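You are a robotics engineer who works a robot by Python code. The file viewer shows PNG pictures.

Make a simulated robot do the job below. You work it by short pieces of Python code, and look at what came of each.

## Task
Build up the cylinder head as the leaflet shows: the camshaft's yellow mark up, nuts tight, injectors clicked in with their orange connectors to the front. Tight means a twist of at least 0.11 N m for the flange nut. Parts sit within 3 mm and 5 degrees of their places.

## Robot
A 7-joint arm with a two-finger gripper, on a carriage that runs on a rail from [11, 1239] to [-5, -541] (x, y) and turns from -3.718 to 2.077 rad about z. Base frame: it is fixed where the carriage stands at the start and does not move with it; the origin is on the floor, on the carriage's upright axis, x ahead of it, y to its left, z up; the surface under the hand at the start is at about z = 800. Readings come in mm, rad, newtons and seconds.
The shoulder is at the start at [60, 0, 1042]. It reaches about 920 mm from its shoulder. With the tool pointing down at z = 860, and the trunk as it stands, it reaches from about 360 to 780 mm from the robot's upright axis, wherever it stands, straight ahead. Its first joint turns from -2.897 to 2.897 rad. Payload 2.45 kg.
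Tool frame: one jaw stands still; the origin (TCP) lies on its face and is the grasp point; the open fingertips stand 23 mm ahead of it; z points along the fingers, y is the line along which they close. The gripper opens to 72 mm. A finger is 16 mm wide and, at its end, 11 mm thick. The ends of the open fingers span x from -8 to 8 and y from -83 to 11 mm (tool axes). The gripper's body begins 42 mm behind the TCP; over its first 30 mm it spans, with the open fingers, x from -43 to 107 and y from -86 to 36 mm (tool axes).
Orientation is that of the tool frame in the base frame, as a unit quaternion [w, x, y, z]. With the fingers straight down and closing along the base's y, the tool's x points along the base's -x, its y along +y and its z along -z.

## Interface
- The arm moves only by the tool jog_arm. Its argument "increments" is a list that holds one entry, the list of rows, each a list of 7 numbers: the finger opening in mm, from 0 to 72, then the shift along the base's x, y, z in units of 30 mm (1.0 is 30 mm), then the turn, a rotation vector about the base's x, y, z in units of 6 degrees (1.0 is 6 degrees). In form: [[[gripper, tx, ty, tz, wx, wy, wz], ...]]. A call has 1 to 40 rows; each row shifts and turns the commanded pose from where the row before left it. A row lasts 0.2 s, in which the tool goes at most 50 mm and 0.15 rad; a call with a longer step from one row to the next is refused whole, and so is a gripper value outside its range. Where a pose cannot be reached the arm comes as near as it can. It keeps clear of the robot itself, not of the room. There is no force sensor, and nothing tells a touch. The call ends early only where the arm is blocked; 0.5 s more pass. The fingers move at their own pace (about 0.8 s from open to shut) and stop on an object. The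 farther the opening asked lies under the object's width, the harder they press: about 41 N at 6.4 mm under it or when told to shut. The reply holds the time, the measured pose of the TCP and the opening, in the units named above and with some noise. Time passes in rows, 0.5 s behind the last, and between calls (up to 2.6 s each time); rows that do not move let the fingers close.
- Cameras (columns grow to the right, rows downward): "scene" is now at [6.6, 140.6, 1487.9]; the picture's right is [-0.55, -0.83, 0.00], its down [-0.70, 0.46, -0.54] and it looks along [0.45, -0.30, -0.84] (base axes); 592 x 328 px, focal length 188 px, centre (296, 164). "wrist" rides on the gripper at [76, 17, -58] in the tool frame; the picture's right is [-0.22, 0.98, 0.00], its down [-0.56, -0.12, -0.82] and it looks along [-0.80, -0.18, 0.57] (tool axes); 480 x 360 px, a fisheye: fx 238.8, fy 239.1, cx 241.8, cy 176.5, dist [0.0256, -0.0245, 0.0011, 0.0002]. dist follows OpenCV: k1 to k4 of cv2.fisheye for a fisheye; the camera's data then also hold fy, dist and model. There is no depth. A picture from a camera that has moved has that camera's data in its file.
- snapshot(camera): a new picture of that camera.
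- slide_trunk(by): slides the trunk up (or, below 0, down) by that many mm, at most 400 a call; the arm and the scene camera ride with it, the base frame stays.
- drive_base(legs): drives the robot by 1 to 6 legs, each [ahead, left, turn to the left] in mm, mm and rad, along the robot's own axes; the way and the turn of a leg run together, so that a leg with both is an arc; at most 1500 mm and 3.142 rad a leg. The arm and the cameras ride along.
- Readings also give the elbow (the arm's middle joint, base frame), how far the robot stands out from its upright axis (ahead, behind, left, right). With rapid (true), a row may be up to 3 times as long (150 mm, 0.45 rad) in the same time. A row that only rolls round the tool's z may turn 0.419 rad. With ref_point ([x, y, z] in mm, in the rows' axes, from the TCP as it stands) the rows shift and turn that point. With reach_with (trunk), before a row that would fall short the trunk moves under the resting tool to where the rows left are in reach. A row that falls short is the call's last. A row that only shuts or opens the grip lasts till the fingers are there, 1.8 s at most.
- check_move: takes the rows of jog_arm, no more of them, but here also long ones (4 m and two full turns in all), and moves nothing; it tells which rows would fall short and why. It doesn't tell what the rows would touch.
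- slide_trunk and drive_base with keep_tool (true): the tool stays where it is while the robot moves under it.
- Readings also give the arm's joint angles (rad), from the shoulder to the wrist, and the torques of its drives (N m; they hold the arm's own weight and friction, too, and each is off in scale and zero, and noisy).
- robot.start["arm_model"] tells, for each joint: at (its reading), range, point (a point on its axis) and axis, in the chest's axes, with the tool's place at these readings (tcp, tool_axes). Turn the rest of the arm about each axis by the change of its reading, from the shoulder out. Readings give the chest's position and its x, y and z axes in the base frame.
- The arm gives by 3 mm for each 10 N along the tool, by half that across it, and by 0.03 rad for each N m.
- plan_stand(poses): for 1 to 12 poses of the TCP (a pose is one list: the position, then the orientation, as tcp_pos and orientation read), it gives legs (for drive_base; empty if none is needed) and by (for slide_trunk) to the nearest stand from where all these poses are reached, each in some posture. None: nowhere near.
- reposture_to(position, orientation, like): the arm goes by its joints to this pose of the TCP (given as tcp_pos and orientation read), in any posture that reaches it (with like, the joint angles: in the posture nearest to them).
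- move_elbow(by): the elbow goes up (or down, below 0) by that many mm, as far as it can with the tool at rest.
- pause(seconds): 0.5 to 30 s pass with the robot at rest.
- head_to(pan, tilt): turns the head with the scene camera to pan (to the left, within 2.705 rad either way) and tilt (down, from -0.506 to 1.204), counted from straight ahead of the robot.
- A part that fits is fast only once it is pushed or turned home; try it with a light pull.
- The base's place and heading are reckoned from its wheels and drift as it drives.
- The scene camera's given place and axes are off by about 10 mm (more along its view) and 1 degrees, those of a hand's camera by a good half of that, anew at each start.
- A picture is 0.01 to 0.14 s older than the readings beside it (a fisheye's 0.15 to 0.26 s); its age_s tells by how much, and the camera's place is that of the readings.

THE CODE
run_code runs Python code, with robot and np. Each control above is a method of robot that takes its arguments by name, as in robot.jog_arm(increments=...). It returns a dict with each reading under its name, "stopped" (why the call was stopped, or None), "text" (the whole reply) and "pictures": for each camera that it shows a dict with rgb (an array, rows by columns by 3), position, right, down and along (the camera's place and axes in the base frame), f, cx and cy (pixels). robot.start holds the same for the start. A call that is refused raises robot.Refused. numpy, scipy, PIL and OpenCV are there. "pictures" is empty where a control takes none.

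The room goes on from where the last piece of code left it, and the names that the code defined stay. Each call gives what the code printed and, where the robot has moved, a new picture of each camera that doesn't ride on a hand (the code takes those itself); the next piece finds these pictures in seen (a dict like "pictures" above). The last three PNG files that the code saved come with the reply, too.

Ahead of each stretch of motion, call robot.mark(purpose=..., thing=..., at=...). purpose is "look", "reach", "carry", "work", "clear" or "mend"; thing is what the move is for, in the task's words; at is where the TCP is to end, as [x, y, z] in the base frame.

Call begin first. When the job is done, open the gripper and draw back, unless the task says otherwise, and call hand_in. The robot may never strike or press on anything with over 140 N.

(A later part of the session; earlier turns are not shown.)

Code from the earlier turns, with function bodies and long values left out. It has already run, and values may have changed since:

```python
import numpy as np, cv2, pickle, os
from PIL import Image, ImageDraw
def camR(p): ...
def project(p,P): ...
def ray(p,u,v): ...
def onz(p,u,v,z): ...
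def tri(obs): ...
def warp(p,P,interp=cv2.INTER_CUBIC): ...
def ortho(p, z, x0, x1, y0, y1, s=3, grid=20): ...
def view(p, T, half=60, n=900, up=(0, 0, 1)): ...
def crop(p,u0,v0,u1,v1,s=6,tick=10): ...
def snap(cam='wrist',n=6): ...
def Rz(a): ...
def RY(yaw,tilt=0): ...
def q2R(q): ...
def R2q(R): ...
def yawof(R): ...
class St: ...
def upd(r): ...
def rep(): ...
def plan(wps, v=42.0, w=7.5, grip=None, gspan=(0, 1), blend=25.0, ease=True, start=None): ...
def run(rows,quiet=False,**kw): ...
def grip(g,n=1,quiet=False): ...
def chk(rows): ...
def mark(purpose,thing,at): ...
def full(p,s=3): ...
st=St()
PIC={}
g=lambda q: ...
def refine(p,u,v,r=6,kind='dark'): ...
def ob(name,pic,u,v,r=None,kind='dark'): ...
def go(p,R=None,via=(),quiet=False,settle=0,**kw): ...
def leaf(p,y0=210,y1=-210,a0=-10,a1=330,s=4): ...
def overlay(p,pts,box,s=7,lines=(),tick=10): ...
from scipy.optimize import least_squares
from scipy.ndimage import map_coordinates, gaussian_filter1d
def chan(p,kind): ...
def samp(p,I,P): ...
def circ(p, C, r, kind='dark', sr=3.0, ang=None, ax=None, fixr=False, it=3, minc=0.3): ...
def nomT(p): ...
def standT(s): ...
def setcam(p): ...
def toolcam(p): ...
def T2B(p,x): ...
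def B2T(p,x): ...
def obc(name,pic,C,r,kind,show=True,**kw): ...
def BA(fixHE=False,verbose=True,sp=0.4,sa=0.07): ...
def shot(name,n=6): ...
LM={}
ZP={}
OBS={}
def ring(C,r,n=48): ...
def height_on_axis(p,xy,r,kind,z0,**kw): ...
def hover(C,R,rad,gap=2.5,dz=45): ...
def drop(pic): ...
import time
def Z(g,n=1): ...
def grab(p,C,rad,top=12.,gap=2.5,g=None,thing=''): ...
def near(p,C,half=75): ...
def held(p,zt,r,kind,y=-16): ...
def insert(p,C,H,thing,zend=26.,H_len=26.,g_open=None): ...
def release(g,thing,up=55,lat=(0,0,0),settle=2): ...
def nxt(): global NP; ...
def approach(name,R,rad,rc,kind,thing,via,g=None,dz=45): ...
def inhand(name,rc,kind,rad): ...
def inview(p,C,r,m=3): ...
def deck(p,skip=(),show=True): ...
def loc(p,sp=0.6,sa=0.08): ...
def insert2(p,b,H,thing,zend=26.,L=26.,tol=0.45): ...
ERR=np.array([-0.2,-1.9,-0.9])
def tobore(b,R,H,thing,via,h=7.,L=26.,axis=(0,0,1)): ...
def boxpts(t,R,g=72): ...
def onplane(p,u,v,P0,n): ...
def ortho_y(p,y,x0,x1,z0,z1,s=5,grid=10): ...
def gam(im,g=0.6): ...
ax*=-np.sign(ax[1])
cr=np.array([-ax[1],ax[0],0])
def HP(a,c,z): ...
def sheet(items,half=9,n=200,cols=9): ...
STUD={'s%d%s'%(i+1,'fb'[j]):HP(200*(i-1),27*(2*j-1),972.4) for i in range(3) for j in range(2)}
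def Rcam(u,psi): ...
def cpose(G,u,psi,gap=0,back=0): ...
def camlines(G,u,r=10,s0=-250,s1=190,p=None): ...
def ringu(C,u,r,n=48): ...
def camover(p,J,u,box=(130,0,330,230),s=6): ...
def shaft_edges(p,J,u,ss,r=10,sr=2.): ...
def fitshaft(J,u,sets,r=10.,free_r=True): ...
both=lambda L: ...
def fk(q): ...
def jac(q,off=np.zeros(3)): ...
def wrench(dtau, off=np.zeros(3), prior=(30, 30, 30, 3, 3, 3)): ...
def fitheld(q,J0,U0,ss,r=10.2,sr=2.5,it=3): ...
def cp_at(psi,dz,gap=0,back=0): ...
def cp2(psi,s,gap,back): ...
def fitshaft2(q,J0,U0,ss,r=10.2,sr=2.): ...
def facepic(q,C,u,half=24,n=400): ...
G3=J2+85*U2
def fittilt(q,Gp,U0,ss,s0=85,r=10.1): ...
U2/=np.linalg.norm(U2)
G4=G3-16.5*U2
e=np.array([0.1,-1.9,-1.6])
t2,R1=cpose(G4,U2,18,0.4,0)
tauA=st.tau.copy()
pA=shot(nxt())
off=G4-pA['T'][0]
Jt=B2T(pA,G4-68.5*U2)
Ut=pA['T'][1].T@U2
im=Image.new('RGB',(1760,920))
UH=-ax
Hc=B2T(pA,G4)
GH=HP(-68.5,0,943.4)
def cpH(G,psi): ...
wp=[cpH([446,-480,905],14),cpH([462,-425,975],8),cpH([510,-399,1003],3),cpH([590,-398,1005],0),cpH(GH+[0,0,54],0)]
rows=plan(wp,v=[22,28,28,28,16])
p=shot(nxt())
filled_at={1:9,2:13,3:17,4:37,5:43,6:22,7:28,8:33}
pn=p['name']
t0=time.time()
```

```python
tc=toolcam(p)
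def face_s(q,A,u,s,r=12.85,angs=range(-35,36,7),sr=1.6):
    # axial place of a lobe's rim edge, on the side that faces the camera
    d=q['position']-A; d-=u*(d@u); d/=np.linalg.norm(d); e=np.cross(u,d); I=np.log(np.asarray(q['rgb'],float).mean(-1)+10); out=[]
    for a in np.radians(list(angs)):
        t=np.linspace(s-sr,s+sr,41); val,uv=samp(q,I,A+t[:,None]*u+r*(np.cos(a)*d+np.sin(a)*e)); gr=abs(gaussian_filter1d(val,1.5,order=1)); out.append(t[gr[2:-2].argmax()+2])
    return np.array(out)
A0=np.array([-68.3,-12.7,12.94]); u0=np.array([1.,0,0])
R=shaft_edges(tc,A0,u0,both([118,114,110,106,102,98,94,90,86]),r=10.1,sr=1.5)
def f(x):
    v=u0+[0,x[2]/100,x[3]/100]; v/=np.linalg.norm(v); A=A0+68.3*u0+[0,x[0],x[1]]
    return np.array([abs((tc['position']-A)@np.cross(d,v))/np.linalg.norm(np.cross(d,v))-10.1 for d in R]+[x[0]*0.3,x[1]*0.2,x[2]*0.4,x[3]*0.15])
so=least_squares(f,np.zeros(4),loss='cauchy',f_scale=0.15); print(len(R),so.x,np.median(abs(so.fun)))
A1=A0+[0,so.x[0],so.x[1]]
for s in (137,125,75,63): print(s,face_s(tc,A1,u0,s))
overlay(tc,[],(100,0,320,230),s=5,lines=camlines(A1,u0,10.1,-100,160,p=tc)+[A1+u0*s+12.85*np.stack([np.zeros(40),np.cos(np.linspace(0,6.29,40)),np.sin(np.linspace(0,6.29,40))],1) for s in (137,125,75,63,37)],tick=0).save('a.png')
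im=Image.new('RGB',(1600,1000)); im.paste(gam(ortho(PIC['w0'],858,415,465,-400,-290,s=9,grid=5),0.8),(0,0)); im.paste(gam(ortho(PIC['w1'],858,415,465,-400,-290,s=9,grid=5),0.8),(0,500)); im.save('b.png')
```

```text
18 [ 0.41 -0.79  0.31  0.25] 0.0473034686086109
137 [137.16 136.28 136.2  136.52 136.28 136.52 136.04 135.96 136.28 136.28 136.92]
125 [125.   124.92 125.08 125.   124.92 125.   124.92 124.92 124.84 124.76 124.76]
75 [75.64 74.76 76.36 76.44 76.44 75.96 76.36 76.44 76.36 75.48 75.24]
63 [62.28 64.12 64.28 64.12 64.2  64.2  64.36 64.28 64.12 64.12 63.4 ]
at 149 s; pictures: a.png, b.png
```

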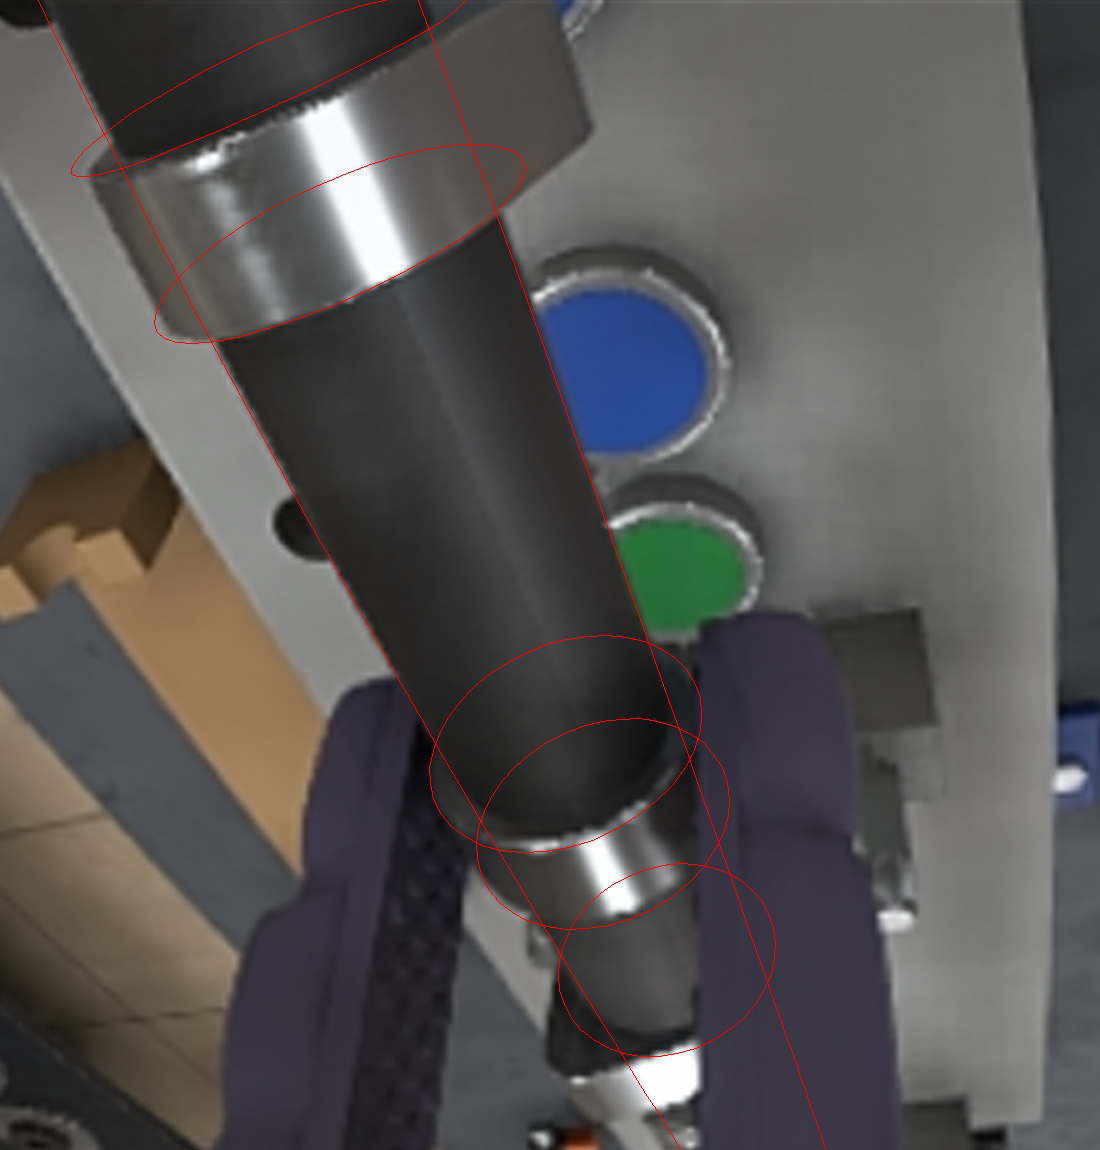

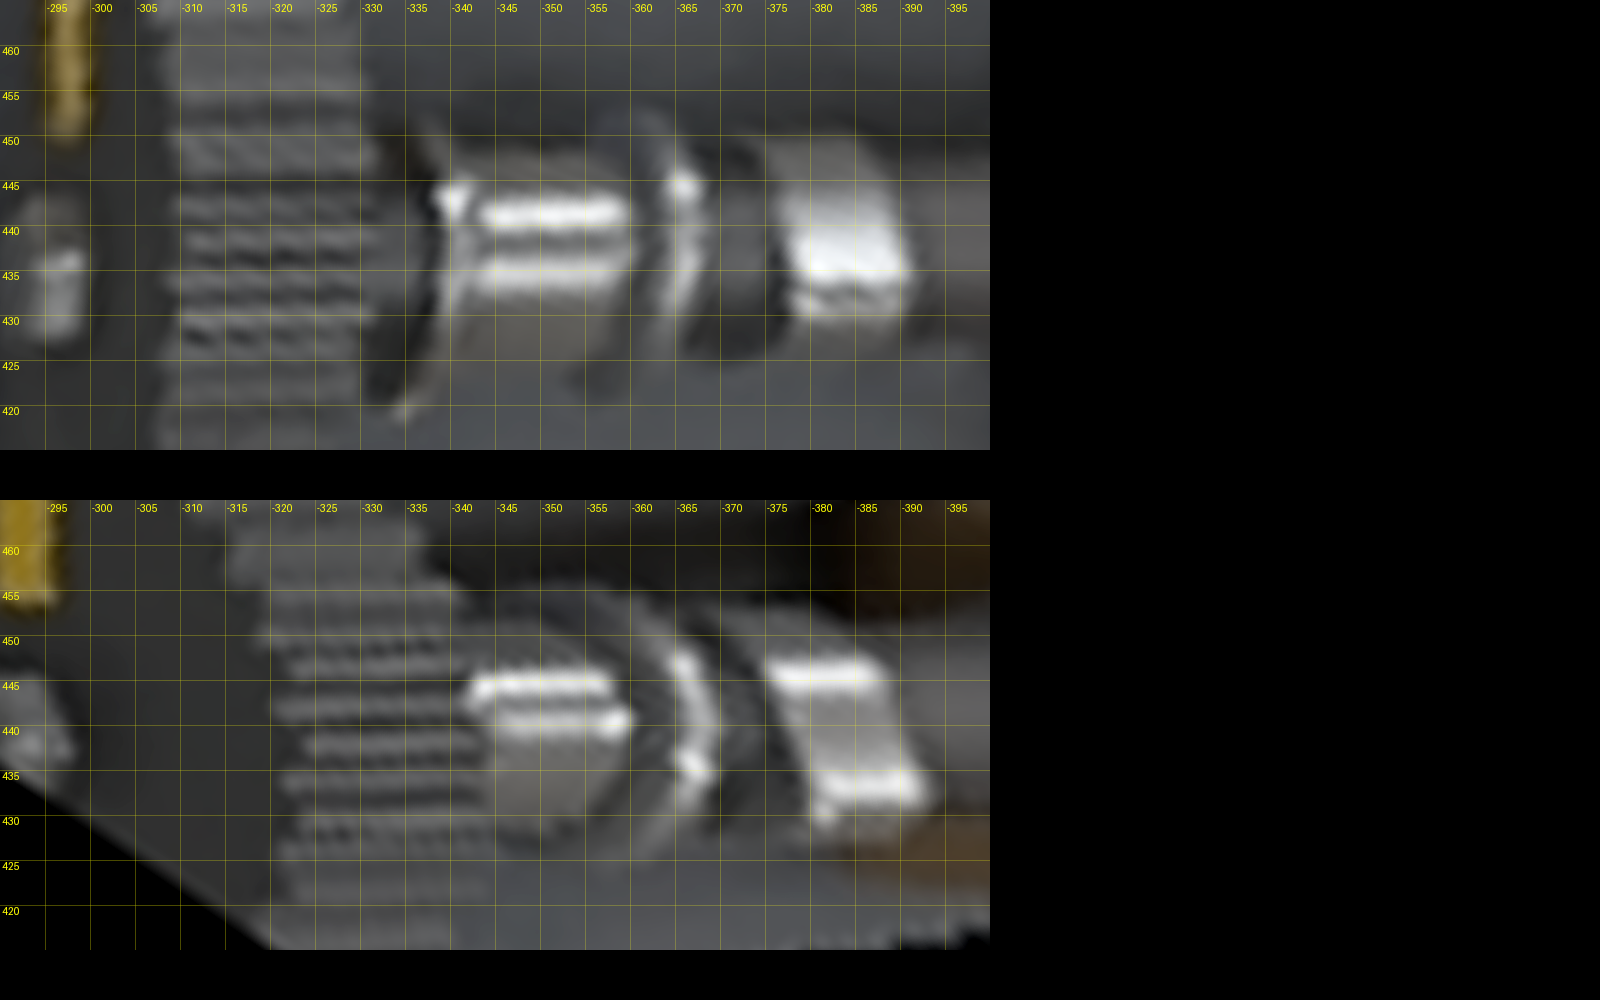

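```python
B=np.array([LM['b%d'%i] for i in range(1,9)]); mid=B.mean(0); print(mid)
At=np.array([-68.4,-12.3,12.4]); SEAT=HP(0,0,943.4)
Rn=Rz(0.4)@st.cR; Rt=Rz(0.4)@p['T'][1]; tgt=SEAT+[0,0,15]-Rt@At; e=p['T'][0]-st.cp; print(tgt,p['T'][0])
mark('carry','camshaft',tgt-[0,0,15])
go(tgt-e,Rn,via=[(tgt-e+[0,0,30],Rn)],v=[9,12],settle=3); tauF=st.tau.copy()
p=shot(nxt()); pn=p['name']; full(p,2).save('a.png'); deck(p)
obc('t3',pn,LM['t3'],13.5,'blue',ang=[(-70,70)],fixr=True,sr=2); obc('i2',pn,LM['i2'],7.3,'dark',ang=[(90,270)],fixr=True,sr=2); loc(p)
print('journal',T2B(p,At),SEAT,'ends',T2B(p,At+[200,0.6,0]),HP(-200,0,943.4),T2B(p,At-[200,0.6,0]),HP(200,0,943.4))
S=snap('scene',12); u,v=project(S,HP(-200,0,950)); crop(S,u-25,v-25,u+45,v+20,s=18,tick=0).save('b.png')
```

```text
[ 615.78 -466.96  915.44]
[ 628.53 -398.63  970.72] [ 630.86 -398.46 1009.62]
t 150.3 pos [ 626.6 -398.   970.8] err [-0.58 -1.06 -1.54] yaw -90.3 rerr [ 0.24  0.24 -0.22] w 25.4 
  q [ 0.23  0.72  0.07  1.5  -0.34  1.07  1.14] tau [ -0.14 -35.22   1.04 -12.5   -0.09   0.41   0.  ] stop None
deck marks ['i2']
t3 w56 [ 617.22 -397.88  923.46] r 13.50 res 0.04 ok 1.00
i2 w56 [ 560.96 -416.29  915.45] r 7.30 res 0.08 ok 1.00
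loc [-0.42 -0.07  0.22  0.    0.01 -0.01] {'i2': 0.1, 't3': 0.1}
journal [ 613.81 -467.06  959.02] [ 615.78 -466.96  943.4 ] ends [ 615.7  -267.06  959.7 ] [ 617.55 -266.97  943.4 ] [ 611.93 -667.05  958.34] [ 614.02 -666.95  943.4 ]
at 150 s; pictures: scene, a.png, b.png
```

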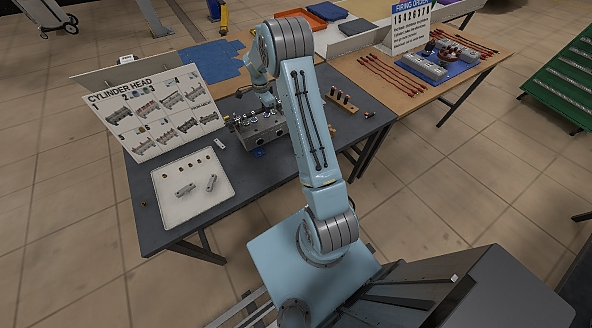

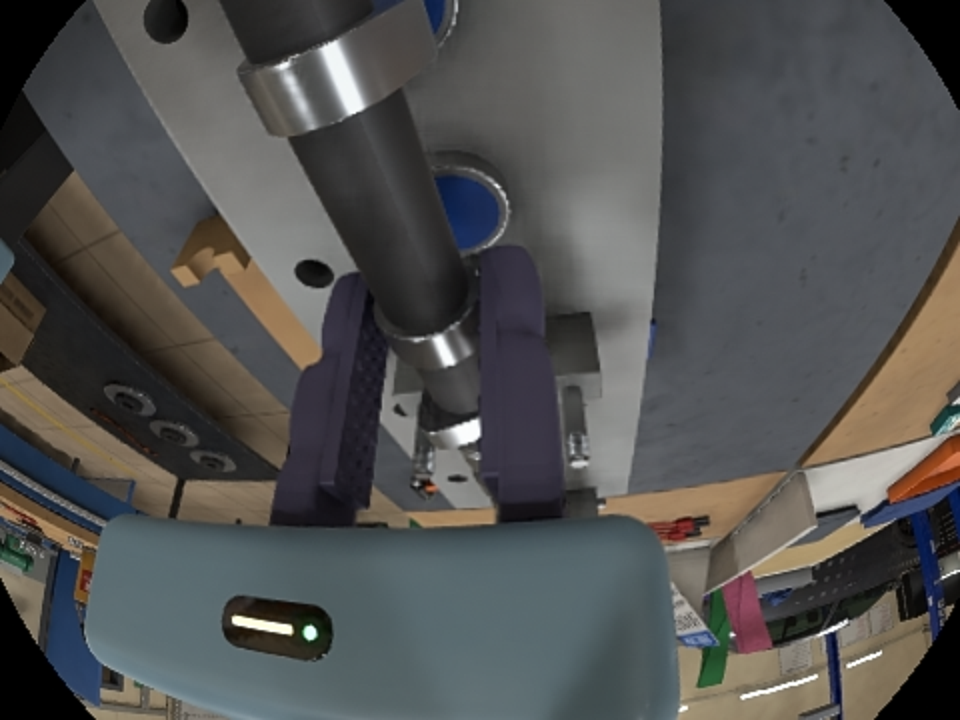

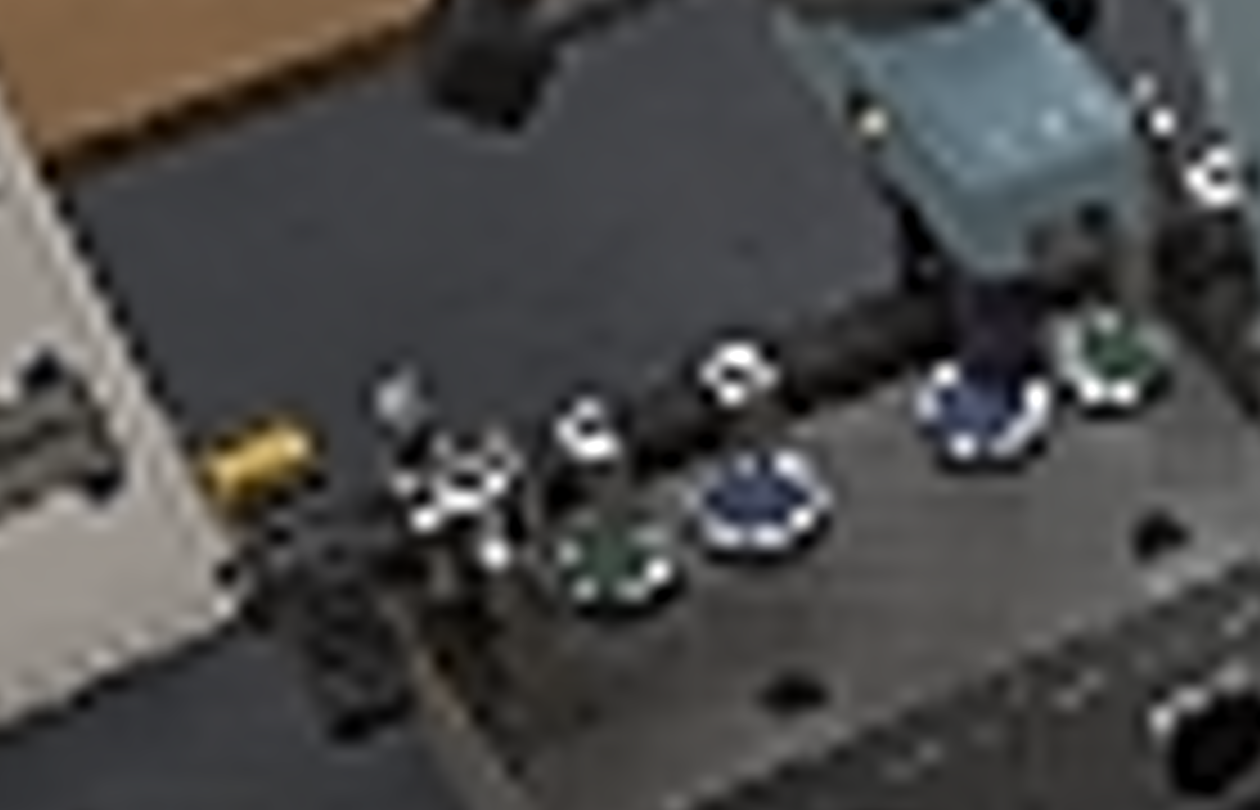

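```python
c0=st.cp+[1.7,0.1,0]
mark('carry','camshaft',T2B(p,[0,0,0])+[1.7,0,-15.6])
go(c0-[0,0,12.5],via=[(c0-[0,0,4],None)],v=[3,4],ease=False,quiet=True); rep(); W=wrench(st.tau-tauF); print(W)
if W[2]>-5:
    go(c0-[0,0,19.5],v=3,ease=False,settle=2); print(wrench(st.tau-tauF))
p=shot(nxt()); pn=p['name']; full(p,2).save('a.png'); deck(p)
obc('t3',pn,LM['t3'],13.5,'blue',ang=[(-50,50)],fixr=True,sr=2); loc(p)
print('journal',T2B(p,At),SEAT)
im=Image.new('RGB',(1200,400))
for i,s in enumerate([137,75,37]): im.paste(facepic(p,T2B(p,At+[s,0,0]),UH),(400*i,0))
im.save('b.png')
```

```text
t 152.2 pos [ 628.7 -399.1  959.8] err [-0.18 -2.26 -0.04] yaw -90.3 rerr [ 0.32  0.16 -0.22] w 25.4 
  q [ 0.23  0.74  0.07  1.5  -0.34  1.05  1.15] tau [  0.7  -35.23   0.31 -12.54  -0.33   0.18   0.06] stop None
[-0.63 -1.22 -0.45 -0.16 -0.27 -0.06]
t 153.2 pos [ 630.  -396.1  956.2] err [1.12 0.74 3.36] yaw -90.3 rerr [ 0.32  0.16 -0.22] w 25.4 
  q [ 0.23  0.75  0.07  1.5  -0.33  1.04  1.15] tau [  1.1  -29.87  -0.13  -9.28  -0.5    0.49  -0.06] stop None
[-2.9  -1.66 -9.21 -0.11 -0.19  0.06]
deck marks ['i1', 'i2']
t3 w57 [ 617.54 -396.45  923.46] r 13.50 res 0.14 ok 0.79
loc [-0.6  -1.04  0.6   0.02 -0.    0.02] {'i1': 0.1, 'i2': 0.3, 't3': 0.2}
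journal [ 616.92 -466.74  943.89] [ 615.78 -466.96  943.4 ]
at 153 s; pictures: scene, a.png, b.png
```

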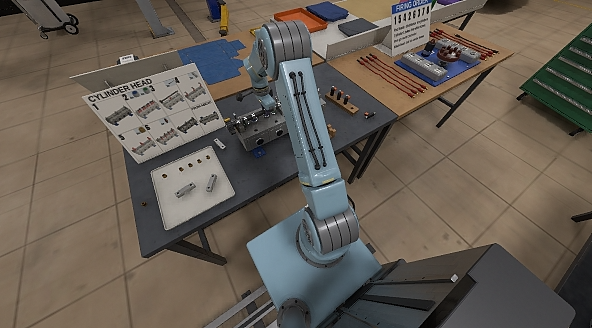

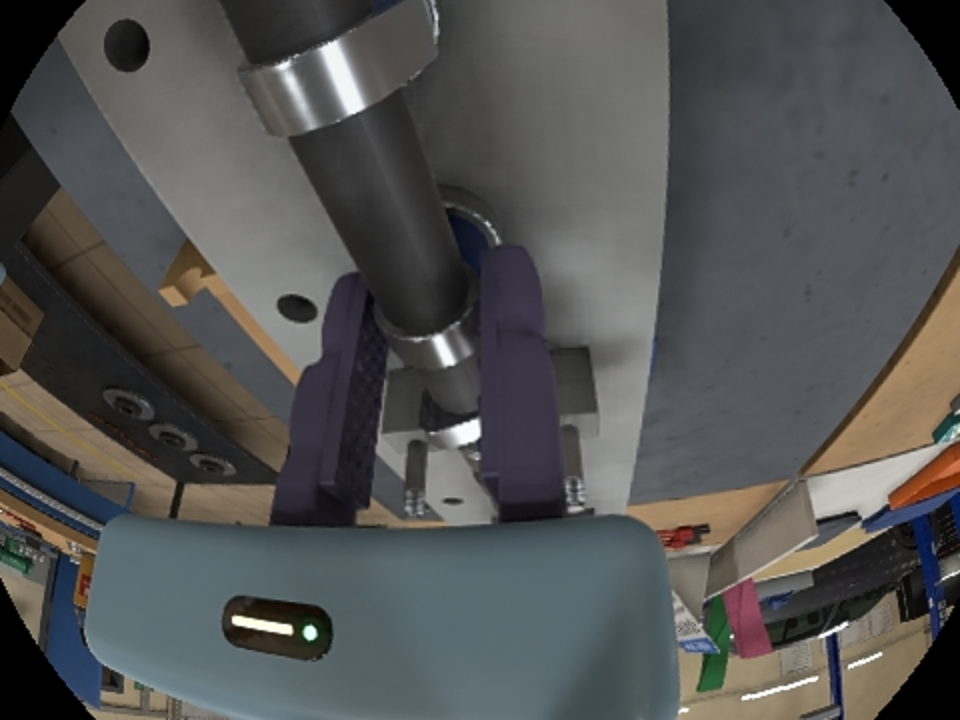

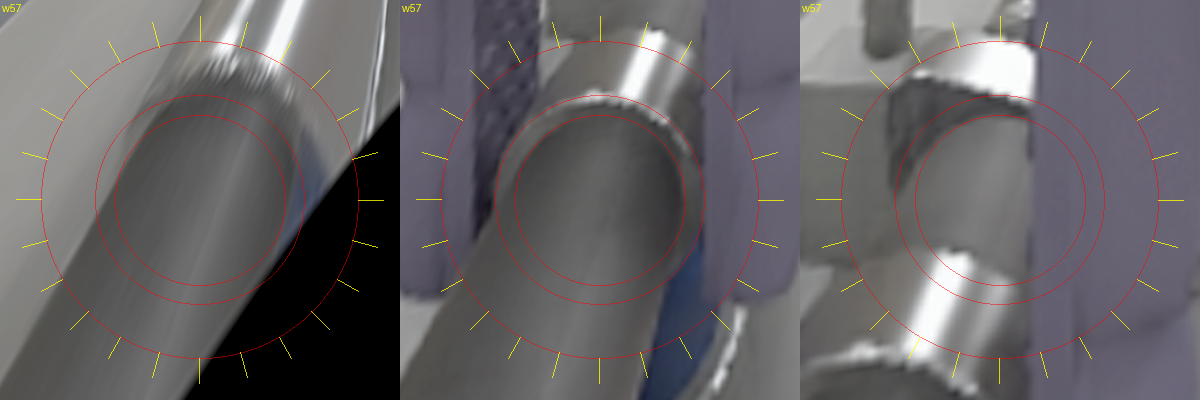

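```python
mark('clear','camshaft',st.pos+[0,10,70])
c=st.cp.copy(); st.g=36.
rows=[[36.,0,0,2/30,0,0,0]]+Z(36); run(rows,quiet=True)
mark('reach','bearing cap',[668,-160,1010])
rows=plan([(c+[1.5,0,6],None),(c+[3,10,70],None),([645,-270,1035],RY(-86)),(np.array([668,-160,1010])-ERR,RY(-68))],v=[6,30,42,35]); run(rows+Z(36,2))
p=shot(nxt()); full(p,2).save('a.png'); deck(p)
gam(ortho_y(p,-218.5,568,668,895,995,s=9,grid=10)).save('b.png')
```

```text
t 157.4 pos [ 669.5 -159.5 1010.8] err [ 1.3 -1.4 -0.1] yaw -68.1 rerr [ 0.41 -0.   -0.14] w 36.3 
  q [-0.13  0.8   0.15  1.23 -0.48  1.32  1.1 ] tau [ -0.1  -26.61   1.23  -8.35  -0.06   0.21  -0.04] stop None
deck marks []
at 157 s; pictures: scene, a.png, b.png
```

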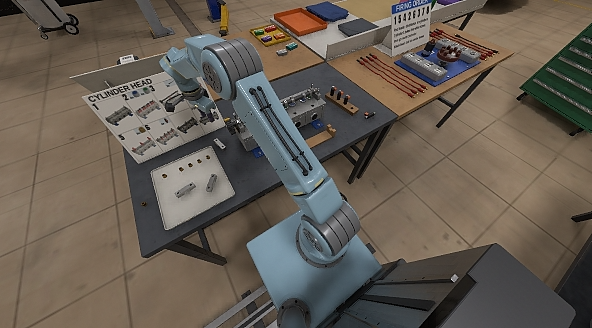

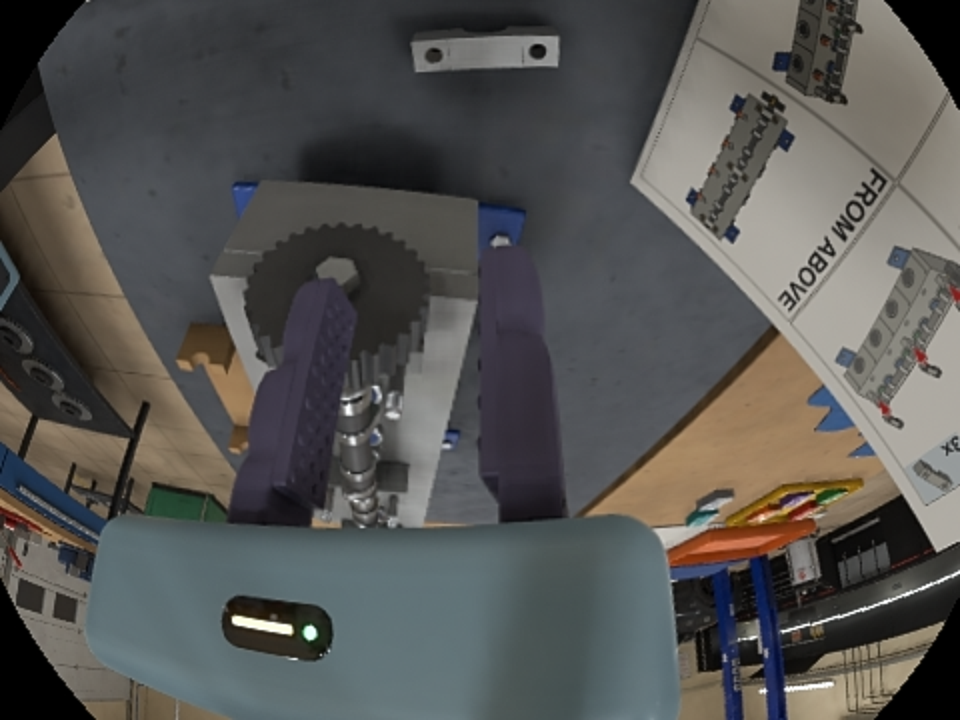

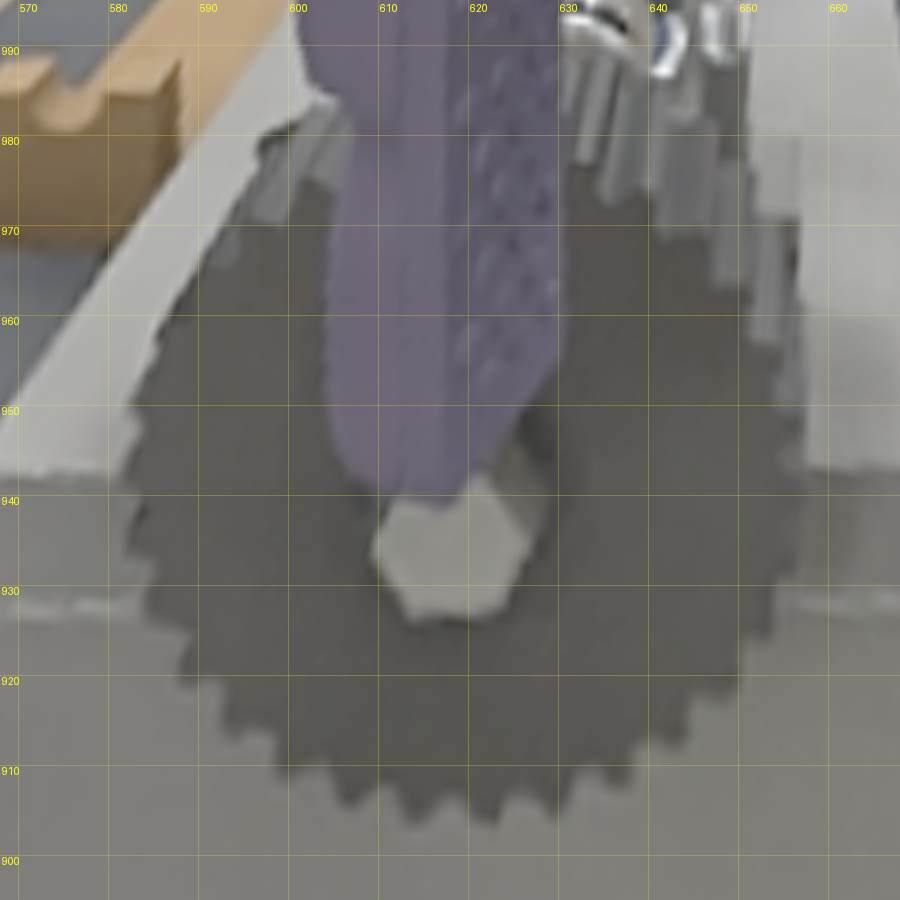

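```python
def capaxis(a,b):
    d=LM[b]-LM[a]; d[2]=0; d/=np.linalg.norm(d); return (LM[a]+LM[b])/2,d
obc('cCa',p['name'],LM['cCa'],4.5,'dark'); obc('cCb',p['name'],LM['cCb'],4.5,'dark')
def capfit(p,a,b,show=True):
    oa=circ(p,LM[a],4.6,'dark',sr=2.6); ob_=circ(p,LM[b],4.6,'dark',sr=2.6); print(oa,ob_,LM[a],LM[b])
    return oa,ob_
Cc,dc=capaxis('cCa','cCb'); yaw=np.degrees(np.arctan2(dc[1],dc[0])); Rg=RY(yaw); print(Cc,yaw)
th=Cc+26*dc-Rg@np.array([0,-11.5,45])
mark('reach','bearing cap',th)
rows=plan([(th+[-3,8,110],RY(yaw-30)),(th+[0,4,60],RY(yaw-6)),(th-ERR,Rg)],v=[42,42,28],w=8.3,grip=30); chk(rows); run(rows+Z(30,2))
p=shot(nxt()); full(p,2).save('a.png'); oa,ob_=capfit(p,'cCa','cCb'); print(B2T(p,oa[0]),B2T(p,ob_[0]))
```

```text
cCa w58 [ 644.22 -166.07  820.53] r 4.50 res 0.09 ok 1.00
cCb w58 [ 696.71 -154.74  820.57] r 4.47 res 0.11 ok 1.00
[ 669.03 -160.34  820.55] 12.11109213186441
every row is in reach
t 160.4 pos [ 692.1 -141.9  865.4] err [-0.14 -0.16 -1.05] yaw 11.9 rerr [-0.01  0.11 -0.18] w 30.6 
  q [-0.04  1.08  0.4   1.17 -0.74  1.14 -0.03] tau [ -0.23 -29.77   3.18  -7.08  -0.19   0.04   0.04] stop None
(array([ 642.12, -165.51,  820.53]), 4.608634486019823, 0.10193545291958506, 1.0) (array([ 694.31, -154.39,  820.57]), 4.58865447583851, 0.09949242454422969, 1.0) [ 642.65 -166.    820.53] [ 695.41 -154.68  820.57]
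[ 53.99 -12.86  45.29] [  0.62 -12.82  45.14]
at 160 s; pictures: scene, a.png
```

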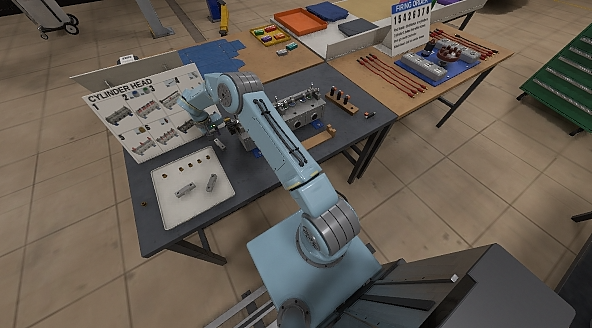

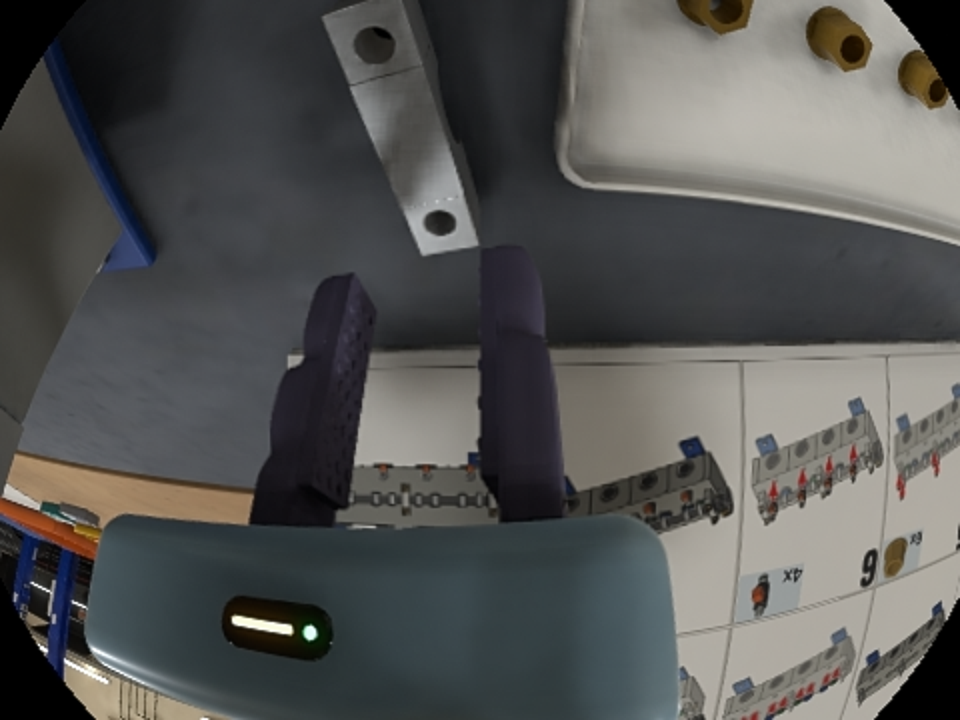

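```python
def capheld(p,z0=12.5,x0=0.,y0=-9.):
    tc=toolcam(p); z=z0; a=np.array([x0+54,y0,z]); b=np.array([x0,y0,z])
    for _ in range(3):
        oa=circ(tc,a,4.6,'dark',sr=2.4); ob_=circ(tc,b,4.6,'dark',sr=2.4); a,b=oa[0],ob_[0]; k=54/np.linalg.norm(a-b); c=tc['position']
        a=c+(a-c)*k; b=c+(b-c)*k
    print('cap holes in tool',a,b,oa[1:],ob_[1:]); return a,b
def capgrab(p,oa,ob_):
    a=B2T(p,oa[0]); b=B2T(p,ob_[0]); c=toolcam(p)['position']; k=1+0.6*(54/np.linalg.norm(a-b)-1); a=c+(a-c)*k; b=c+(b-c)*k
    dy=np.degrees(np.arctan2((a-b)[1],(a-b)[0])); print('a,b',a,b,'yaw off',-dy)
    d=p['T'][1]@(b-[-1,-10.3,12.5]); t=st.cp+d; Rn=Rz(-dy)@st.cR
    mark('reach','bearing cap',t)
    run(plan([(t+[0,0,16]+Rn@np.array([0,1.2,0]),Rn),(t+[0,0,5]+Rn@np.array([0,1.2,0]),Rn),(t,Rn)],v=[18,12,6])+Z(st.g)+Z(8,2))
    q=shot(nxt()); return capheld(q,x0=-1)
def tocap(i,ha,hb,via,h=5):
    sf,sb=STUD['s%df'%i],STUD['s%db'%i]; Rg=RY(np.degrees(np.arctan2(cr[1],cr[0]))+np.degrees(np.arctan2((ha-hb)[1],(ha-hb)[0])))
    t=(sf+sb)/2+[0,0,20+h]-Rg@((ha+hb)/2); rows=plan(via+[(t+[0,0,22]-ERR,Rg),(t-ERR,Rg)],v=[40]*(len(via)+1)+[14]); chk(rows)
    mark('carry','bearing cap',t); run(rows+Z(st.g,3))
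    p=shot(nxt()); full(p,2).save('a.png'); deck(p); loc(p); print(T2B(p,ha)-sf,T2B(p,hb)-sb); return p
STUD={'s%d%s'%(i+1,'fb'[j]):HP(200*(i-1),27*(2*j-1),972.4) for i in range(3) for j in range(2)}
ha,hb=capgrab(p,oa,ob_)
if 16<st.w<19.5:
    p=tocap(1,ha,hb,[(st.cp+[0,3,60],None),([688,-150,1000],RY(9)),([665,-200,1040],RY(4))])
```

```text
a,b [ 53.8  -13.08  46.04] [  0.05 -13.03  45.89] yaw off 0.04568862414451406
t 162.4 pos [ 691.8 -146.6  831.1] err [ 0.08 -1.9  -1.96] yaw 11.9 rerr [-0.01  0.11 -0.22] w 16.9 
  q [-0.03  1.13  0.42  1.17 -0.77  1.09  0.01] tau [ -0.26 -29.89   3.59  -7.05  -0.2    0.08   0.02] stop None
cap holes in tool [52.73 -9.03 11.69] [-1.27 -8.77 11.69] (4.662970300838442, 0.05328531420046767, 1.0) (4.612344766704291, 0.09758831379440602, 0.8333333333333334)
every row is in reach
t 165.3 pos [ 642.6 -258.2 1009.3] err [-1.   -1.67 -0.69] yaw -0.7 rerr [0.34 0.11 0.1 ] w 16.9 
  q [ 0.19  0.73  0.42  1.42 -0.66  1.24 -0.04] tau [ -0.26 -24.94   3.12  -8.08  -0.23   0.15  -0.02] stop None
deck marks ['i2']
loc [-0.11  0.06 -0.07  0.01  0.   -0.01] {'i2': 0.0}
[-0.1   0.6  25.45] [-0.1   0.59 25.41]
at 165 s; pictures: scene, a.png
```

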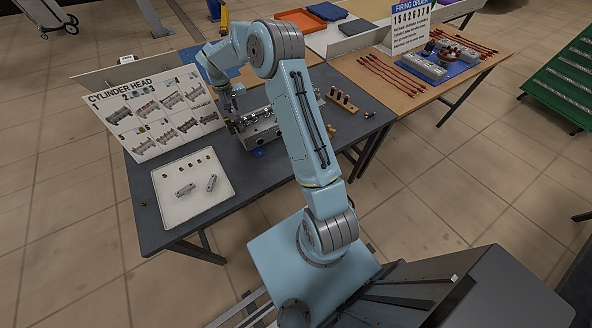

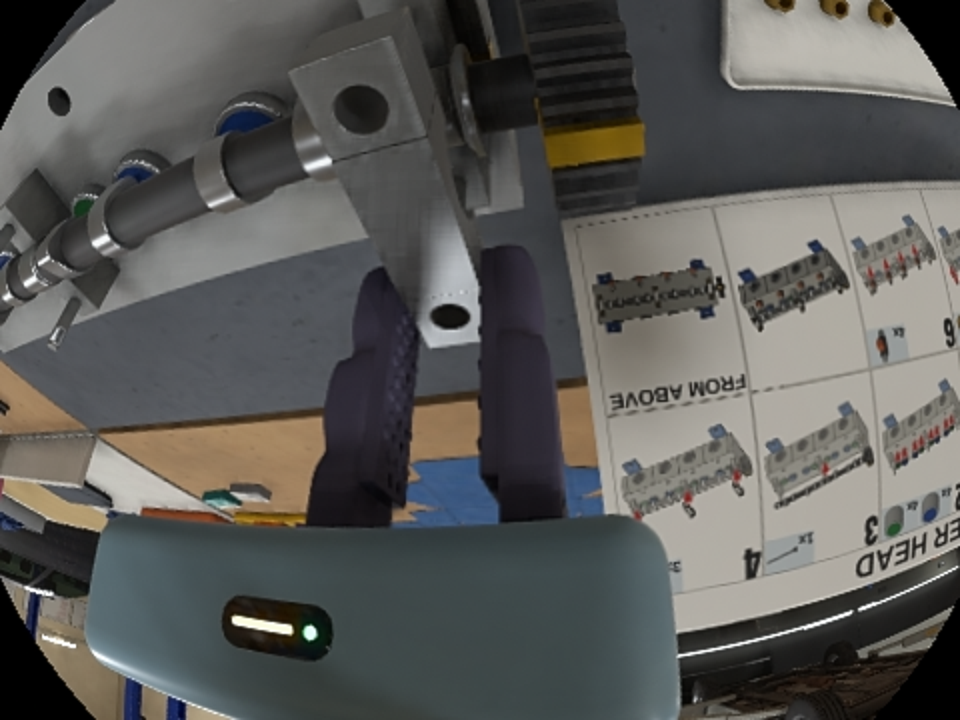

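```python
for uv in [(272,67),(274.5,84),(320.5,60.5),(322.5,77)]: print(onz(p,*uv,981.4),end=' ')
print(HP(-238,0,981))
def capdown(p,i,ha,hb):
    sf,sb=STUD['s%df'%i],STUD['s%db'%i]; e=(T2B(p,ha)-sf+T2B(p,hb)-sb)/2; base=st.cp-[e[0],e[1],0]; gap=e[2]-20; tau0=st.tau.copy(); e0=p['T'][0]-st.cp
    mark('carry','bearing cap',p['T'][0]-e+[0,0,20-29])
    go(base-[0,0,gap+7],via=[(base-[0,0,gap-2],None)],v=[3,4],ease=False,quiet=True); W=wrench(st.tau-tau0); gv=st.pos-st.cp-e0; print('give',gv,W)
    if W[2]<-6: print('JAM?'); return False
    go(base-[0,0,gap+30],v=8,ease=False,quiet=True); W=wrench(st.tau-tau0); gv=st.pos-st.cp-e0; print('give',gv,W)
    return gv[2]<3.5
if capdown(p,1,ha,hb):
    release(26,'bearing cap',up=55); p=shot(nxt()); full(p,2).save('b.png'); deck(p); loc(p)
```

```text
[ 611.75 -238.05  981.4 ] [ 620.28 -238.26  981.4 ] [ 611.82 -217.8   981.4 ] [ 620.11 -217.13  981.4 ] [ 617.89 -228.97  981.  ]
give [ 0.39 -0.62 -0.31] [-2.84 -0.54  0.06  0.15 -0.61 -0.06]
give [-0.61 -0.02  1.59] [-0.49  0.26 -2.7   0.04 -0.22  0.01]
t 169.2 pos [ 643.2 -257.  1028.9] err [-0.52 -1.08 -0.67] yaw -0.7 rerr [0.23 0.23 0.1 ] w 26.2 
  q [ 0.18  0.71  0.41  1.4  -0.66  1.29 -0.07] tau [ -0.12 -24.37   2.78  -7.93  -0.18   0.03   0.02] stop None
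deck marks ['i2']
loc [-0.41 -0.2   0.21 -0.02  0.02 -0.01] {'i2': 0.1}
at 169 s; pictures: scene, b.png
```

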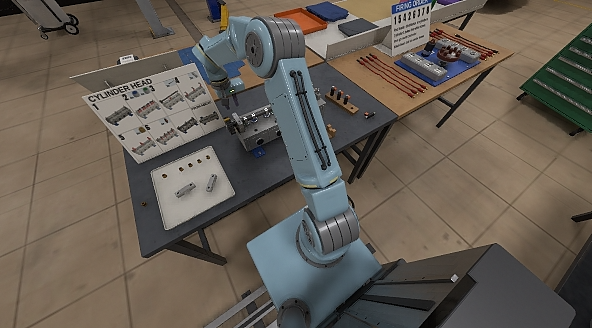

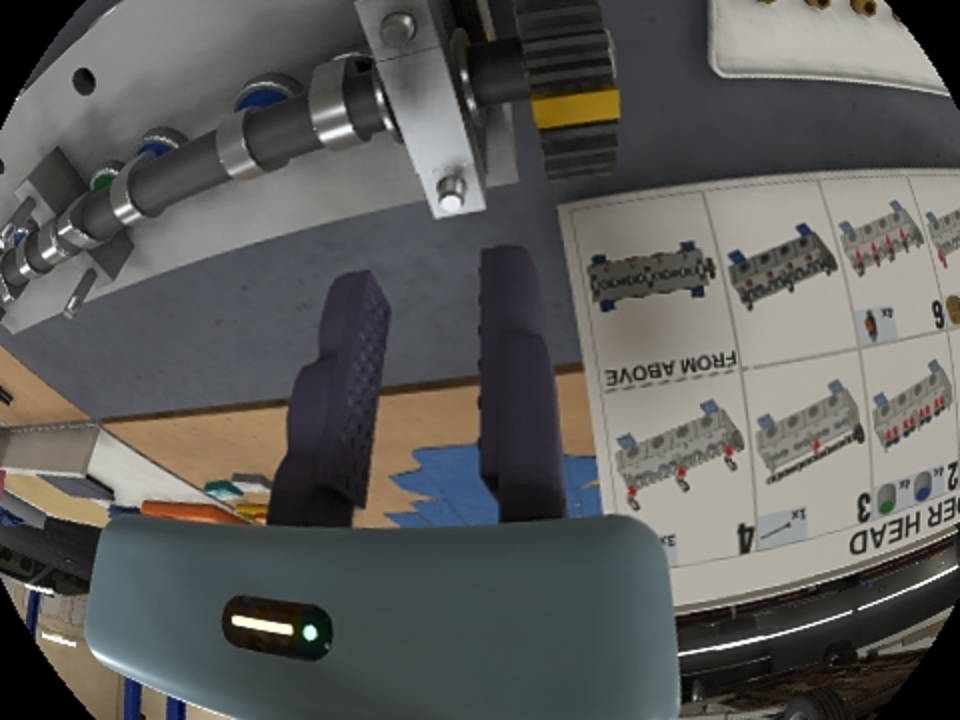

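```python
def unroll(q,r,a0=-245,a1=-212,s=14,span=40):
    th=np.radians(np.linspace(span,-span,int(2*span*np.pi/180*r*s))); A=np.linspace(a0,a1,int((a1-a0)*s))
    P=HP(0,0,943.4)+A[None,:,None]*ax+r*(np.sin(th)[:,None,None]*cr+np.cos(th)[:,None,None]*np.array([0,0,1.]))
    im=warp(q,P); y=im[...,0].astype(float)-im[...,2]; 
    prof=y[:,int(s*(-240-a0)):int(s*(-230-a0))].mean(1); m=prof>prof.max()*0.5; d=np.degrees(th[m]); print(q['name'],r,'mark from %.1f to %.1f, mid %.1f'%(d.min(),d.max(),(d.min()+d.max())/2))
    return Image.fromarray(im)
names=list(PIC)[-2:]; im=Image.new('RGB',(1500,800))
for i,n in enumerate(names):
    for r in (37,39): unroll(PIC[n],r,a0=-255,a1=-222)
    im.paste(unroll(PIC[n],38,a0=-255,a1=-222),(470*i,0))
im.save('a.png')
im=Image.new('RGB',(1600,1000))
im.paste(ortho(p,963.4,570,670,-290,-245,s=10,grid=5),(0,0)); im.paste(gam(ortho_y(PIC['w58'],-217,573,663,898,988,s=11,grid=5)),(500,0)); im.save('b.png')
print(HP(-200,-38,963.4),HP(-200,38,963.4))
```

```text
w61 37 mark from -8.2 to 4.8, mid -1.7
w61 39 mark from -9.3 to 2.5, mid -3.4
w61 38 mark from -8.8 to 3.5, mid -2.6
w62 37 mark from -7.8 to 5.0, mid -1.4
w62 39 mark from -8.6 to 3.1, mid -2.7
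w62 38 mark from -8.2 to 4.0, mid -2.1
[ 579.55 -266.63  963.4 ] [ 655.55 -267.3   963.4 ]
at 169 s; pictures: a.png, b.png
```

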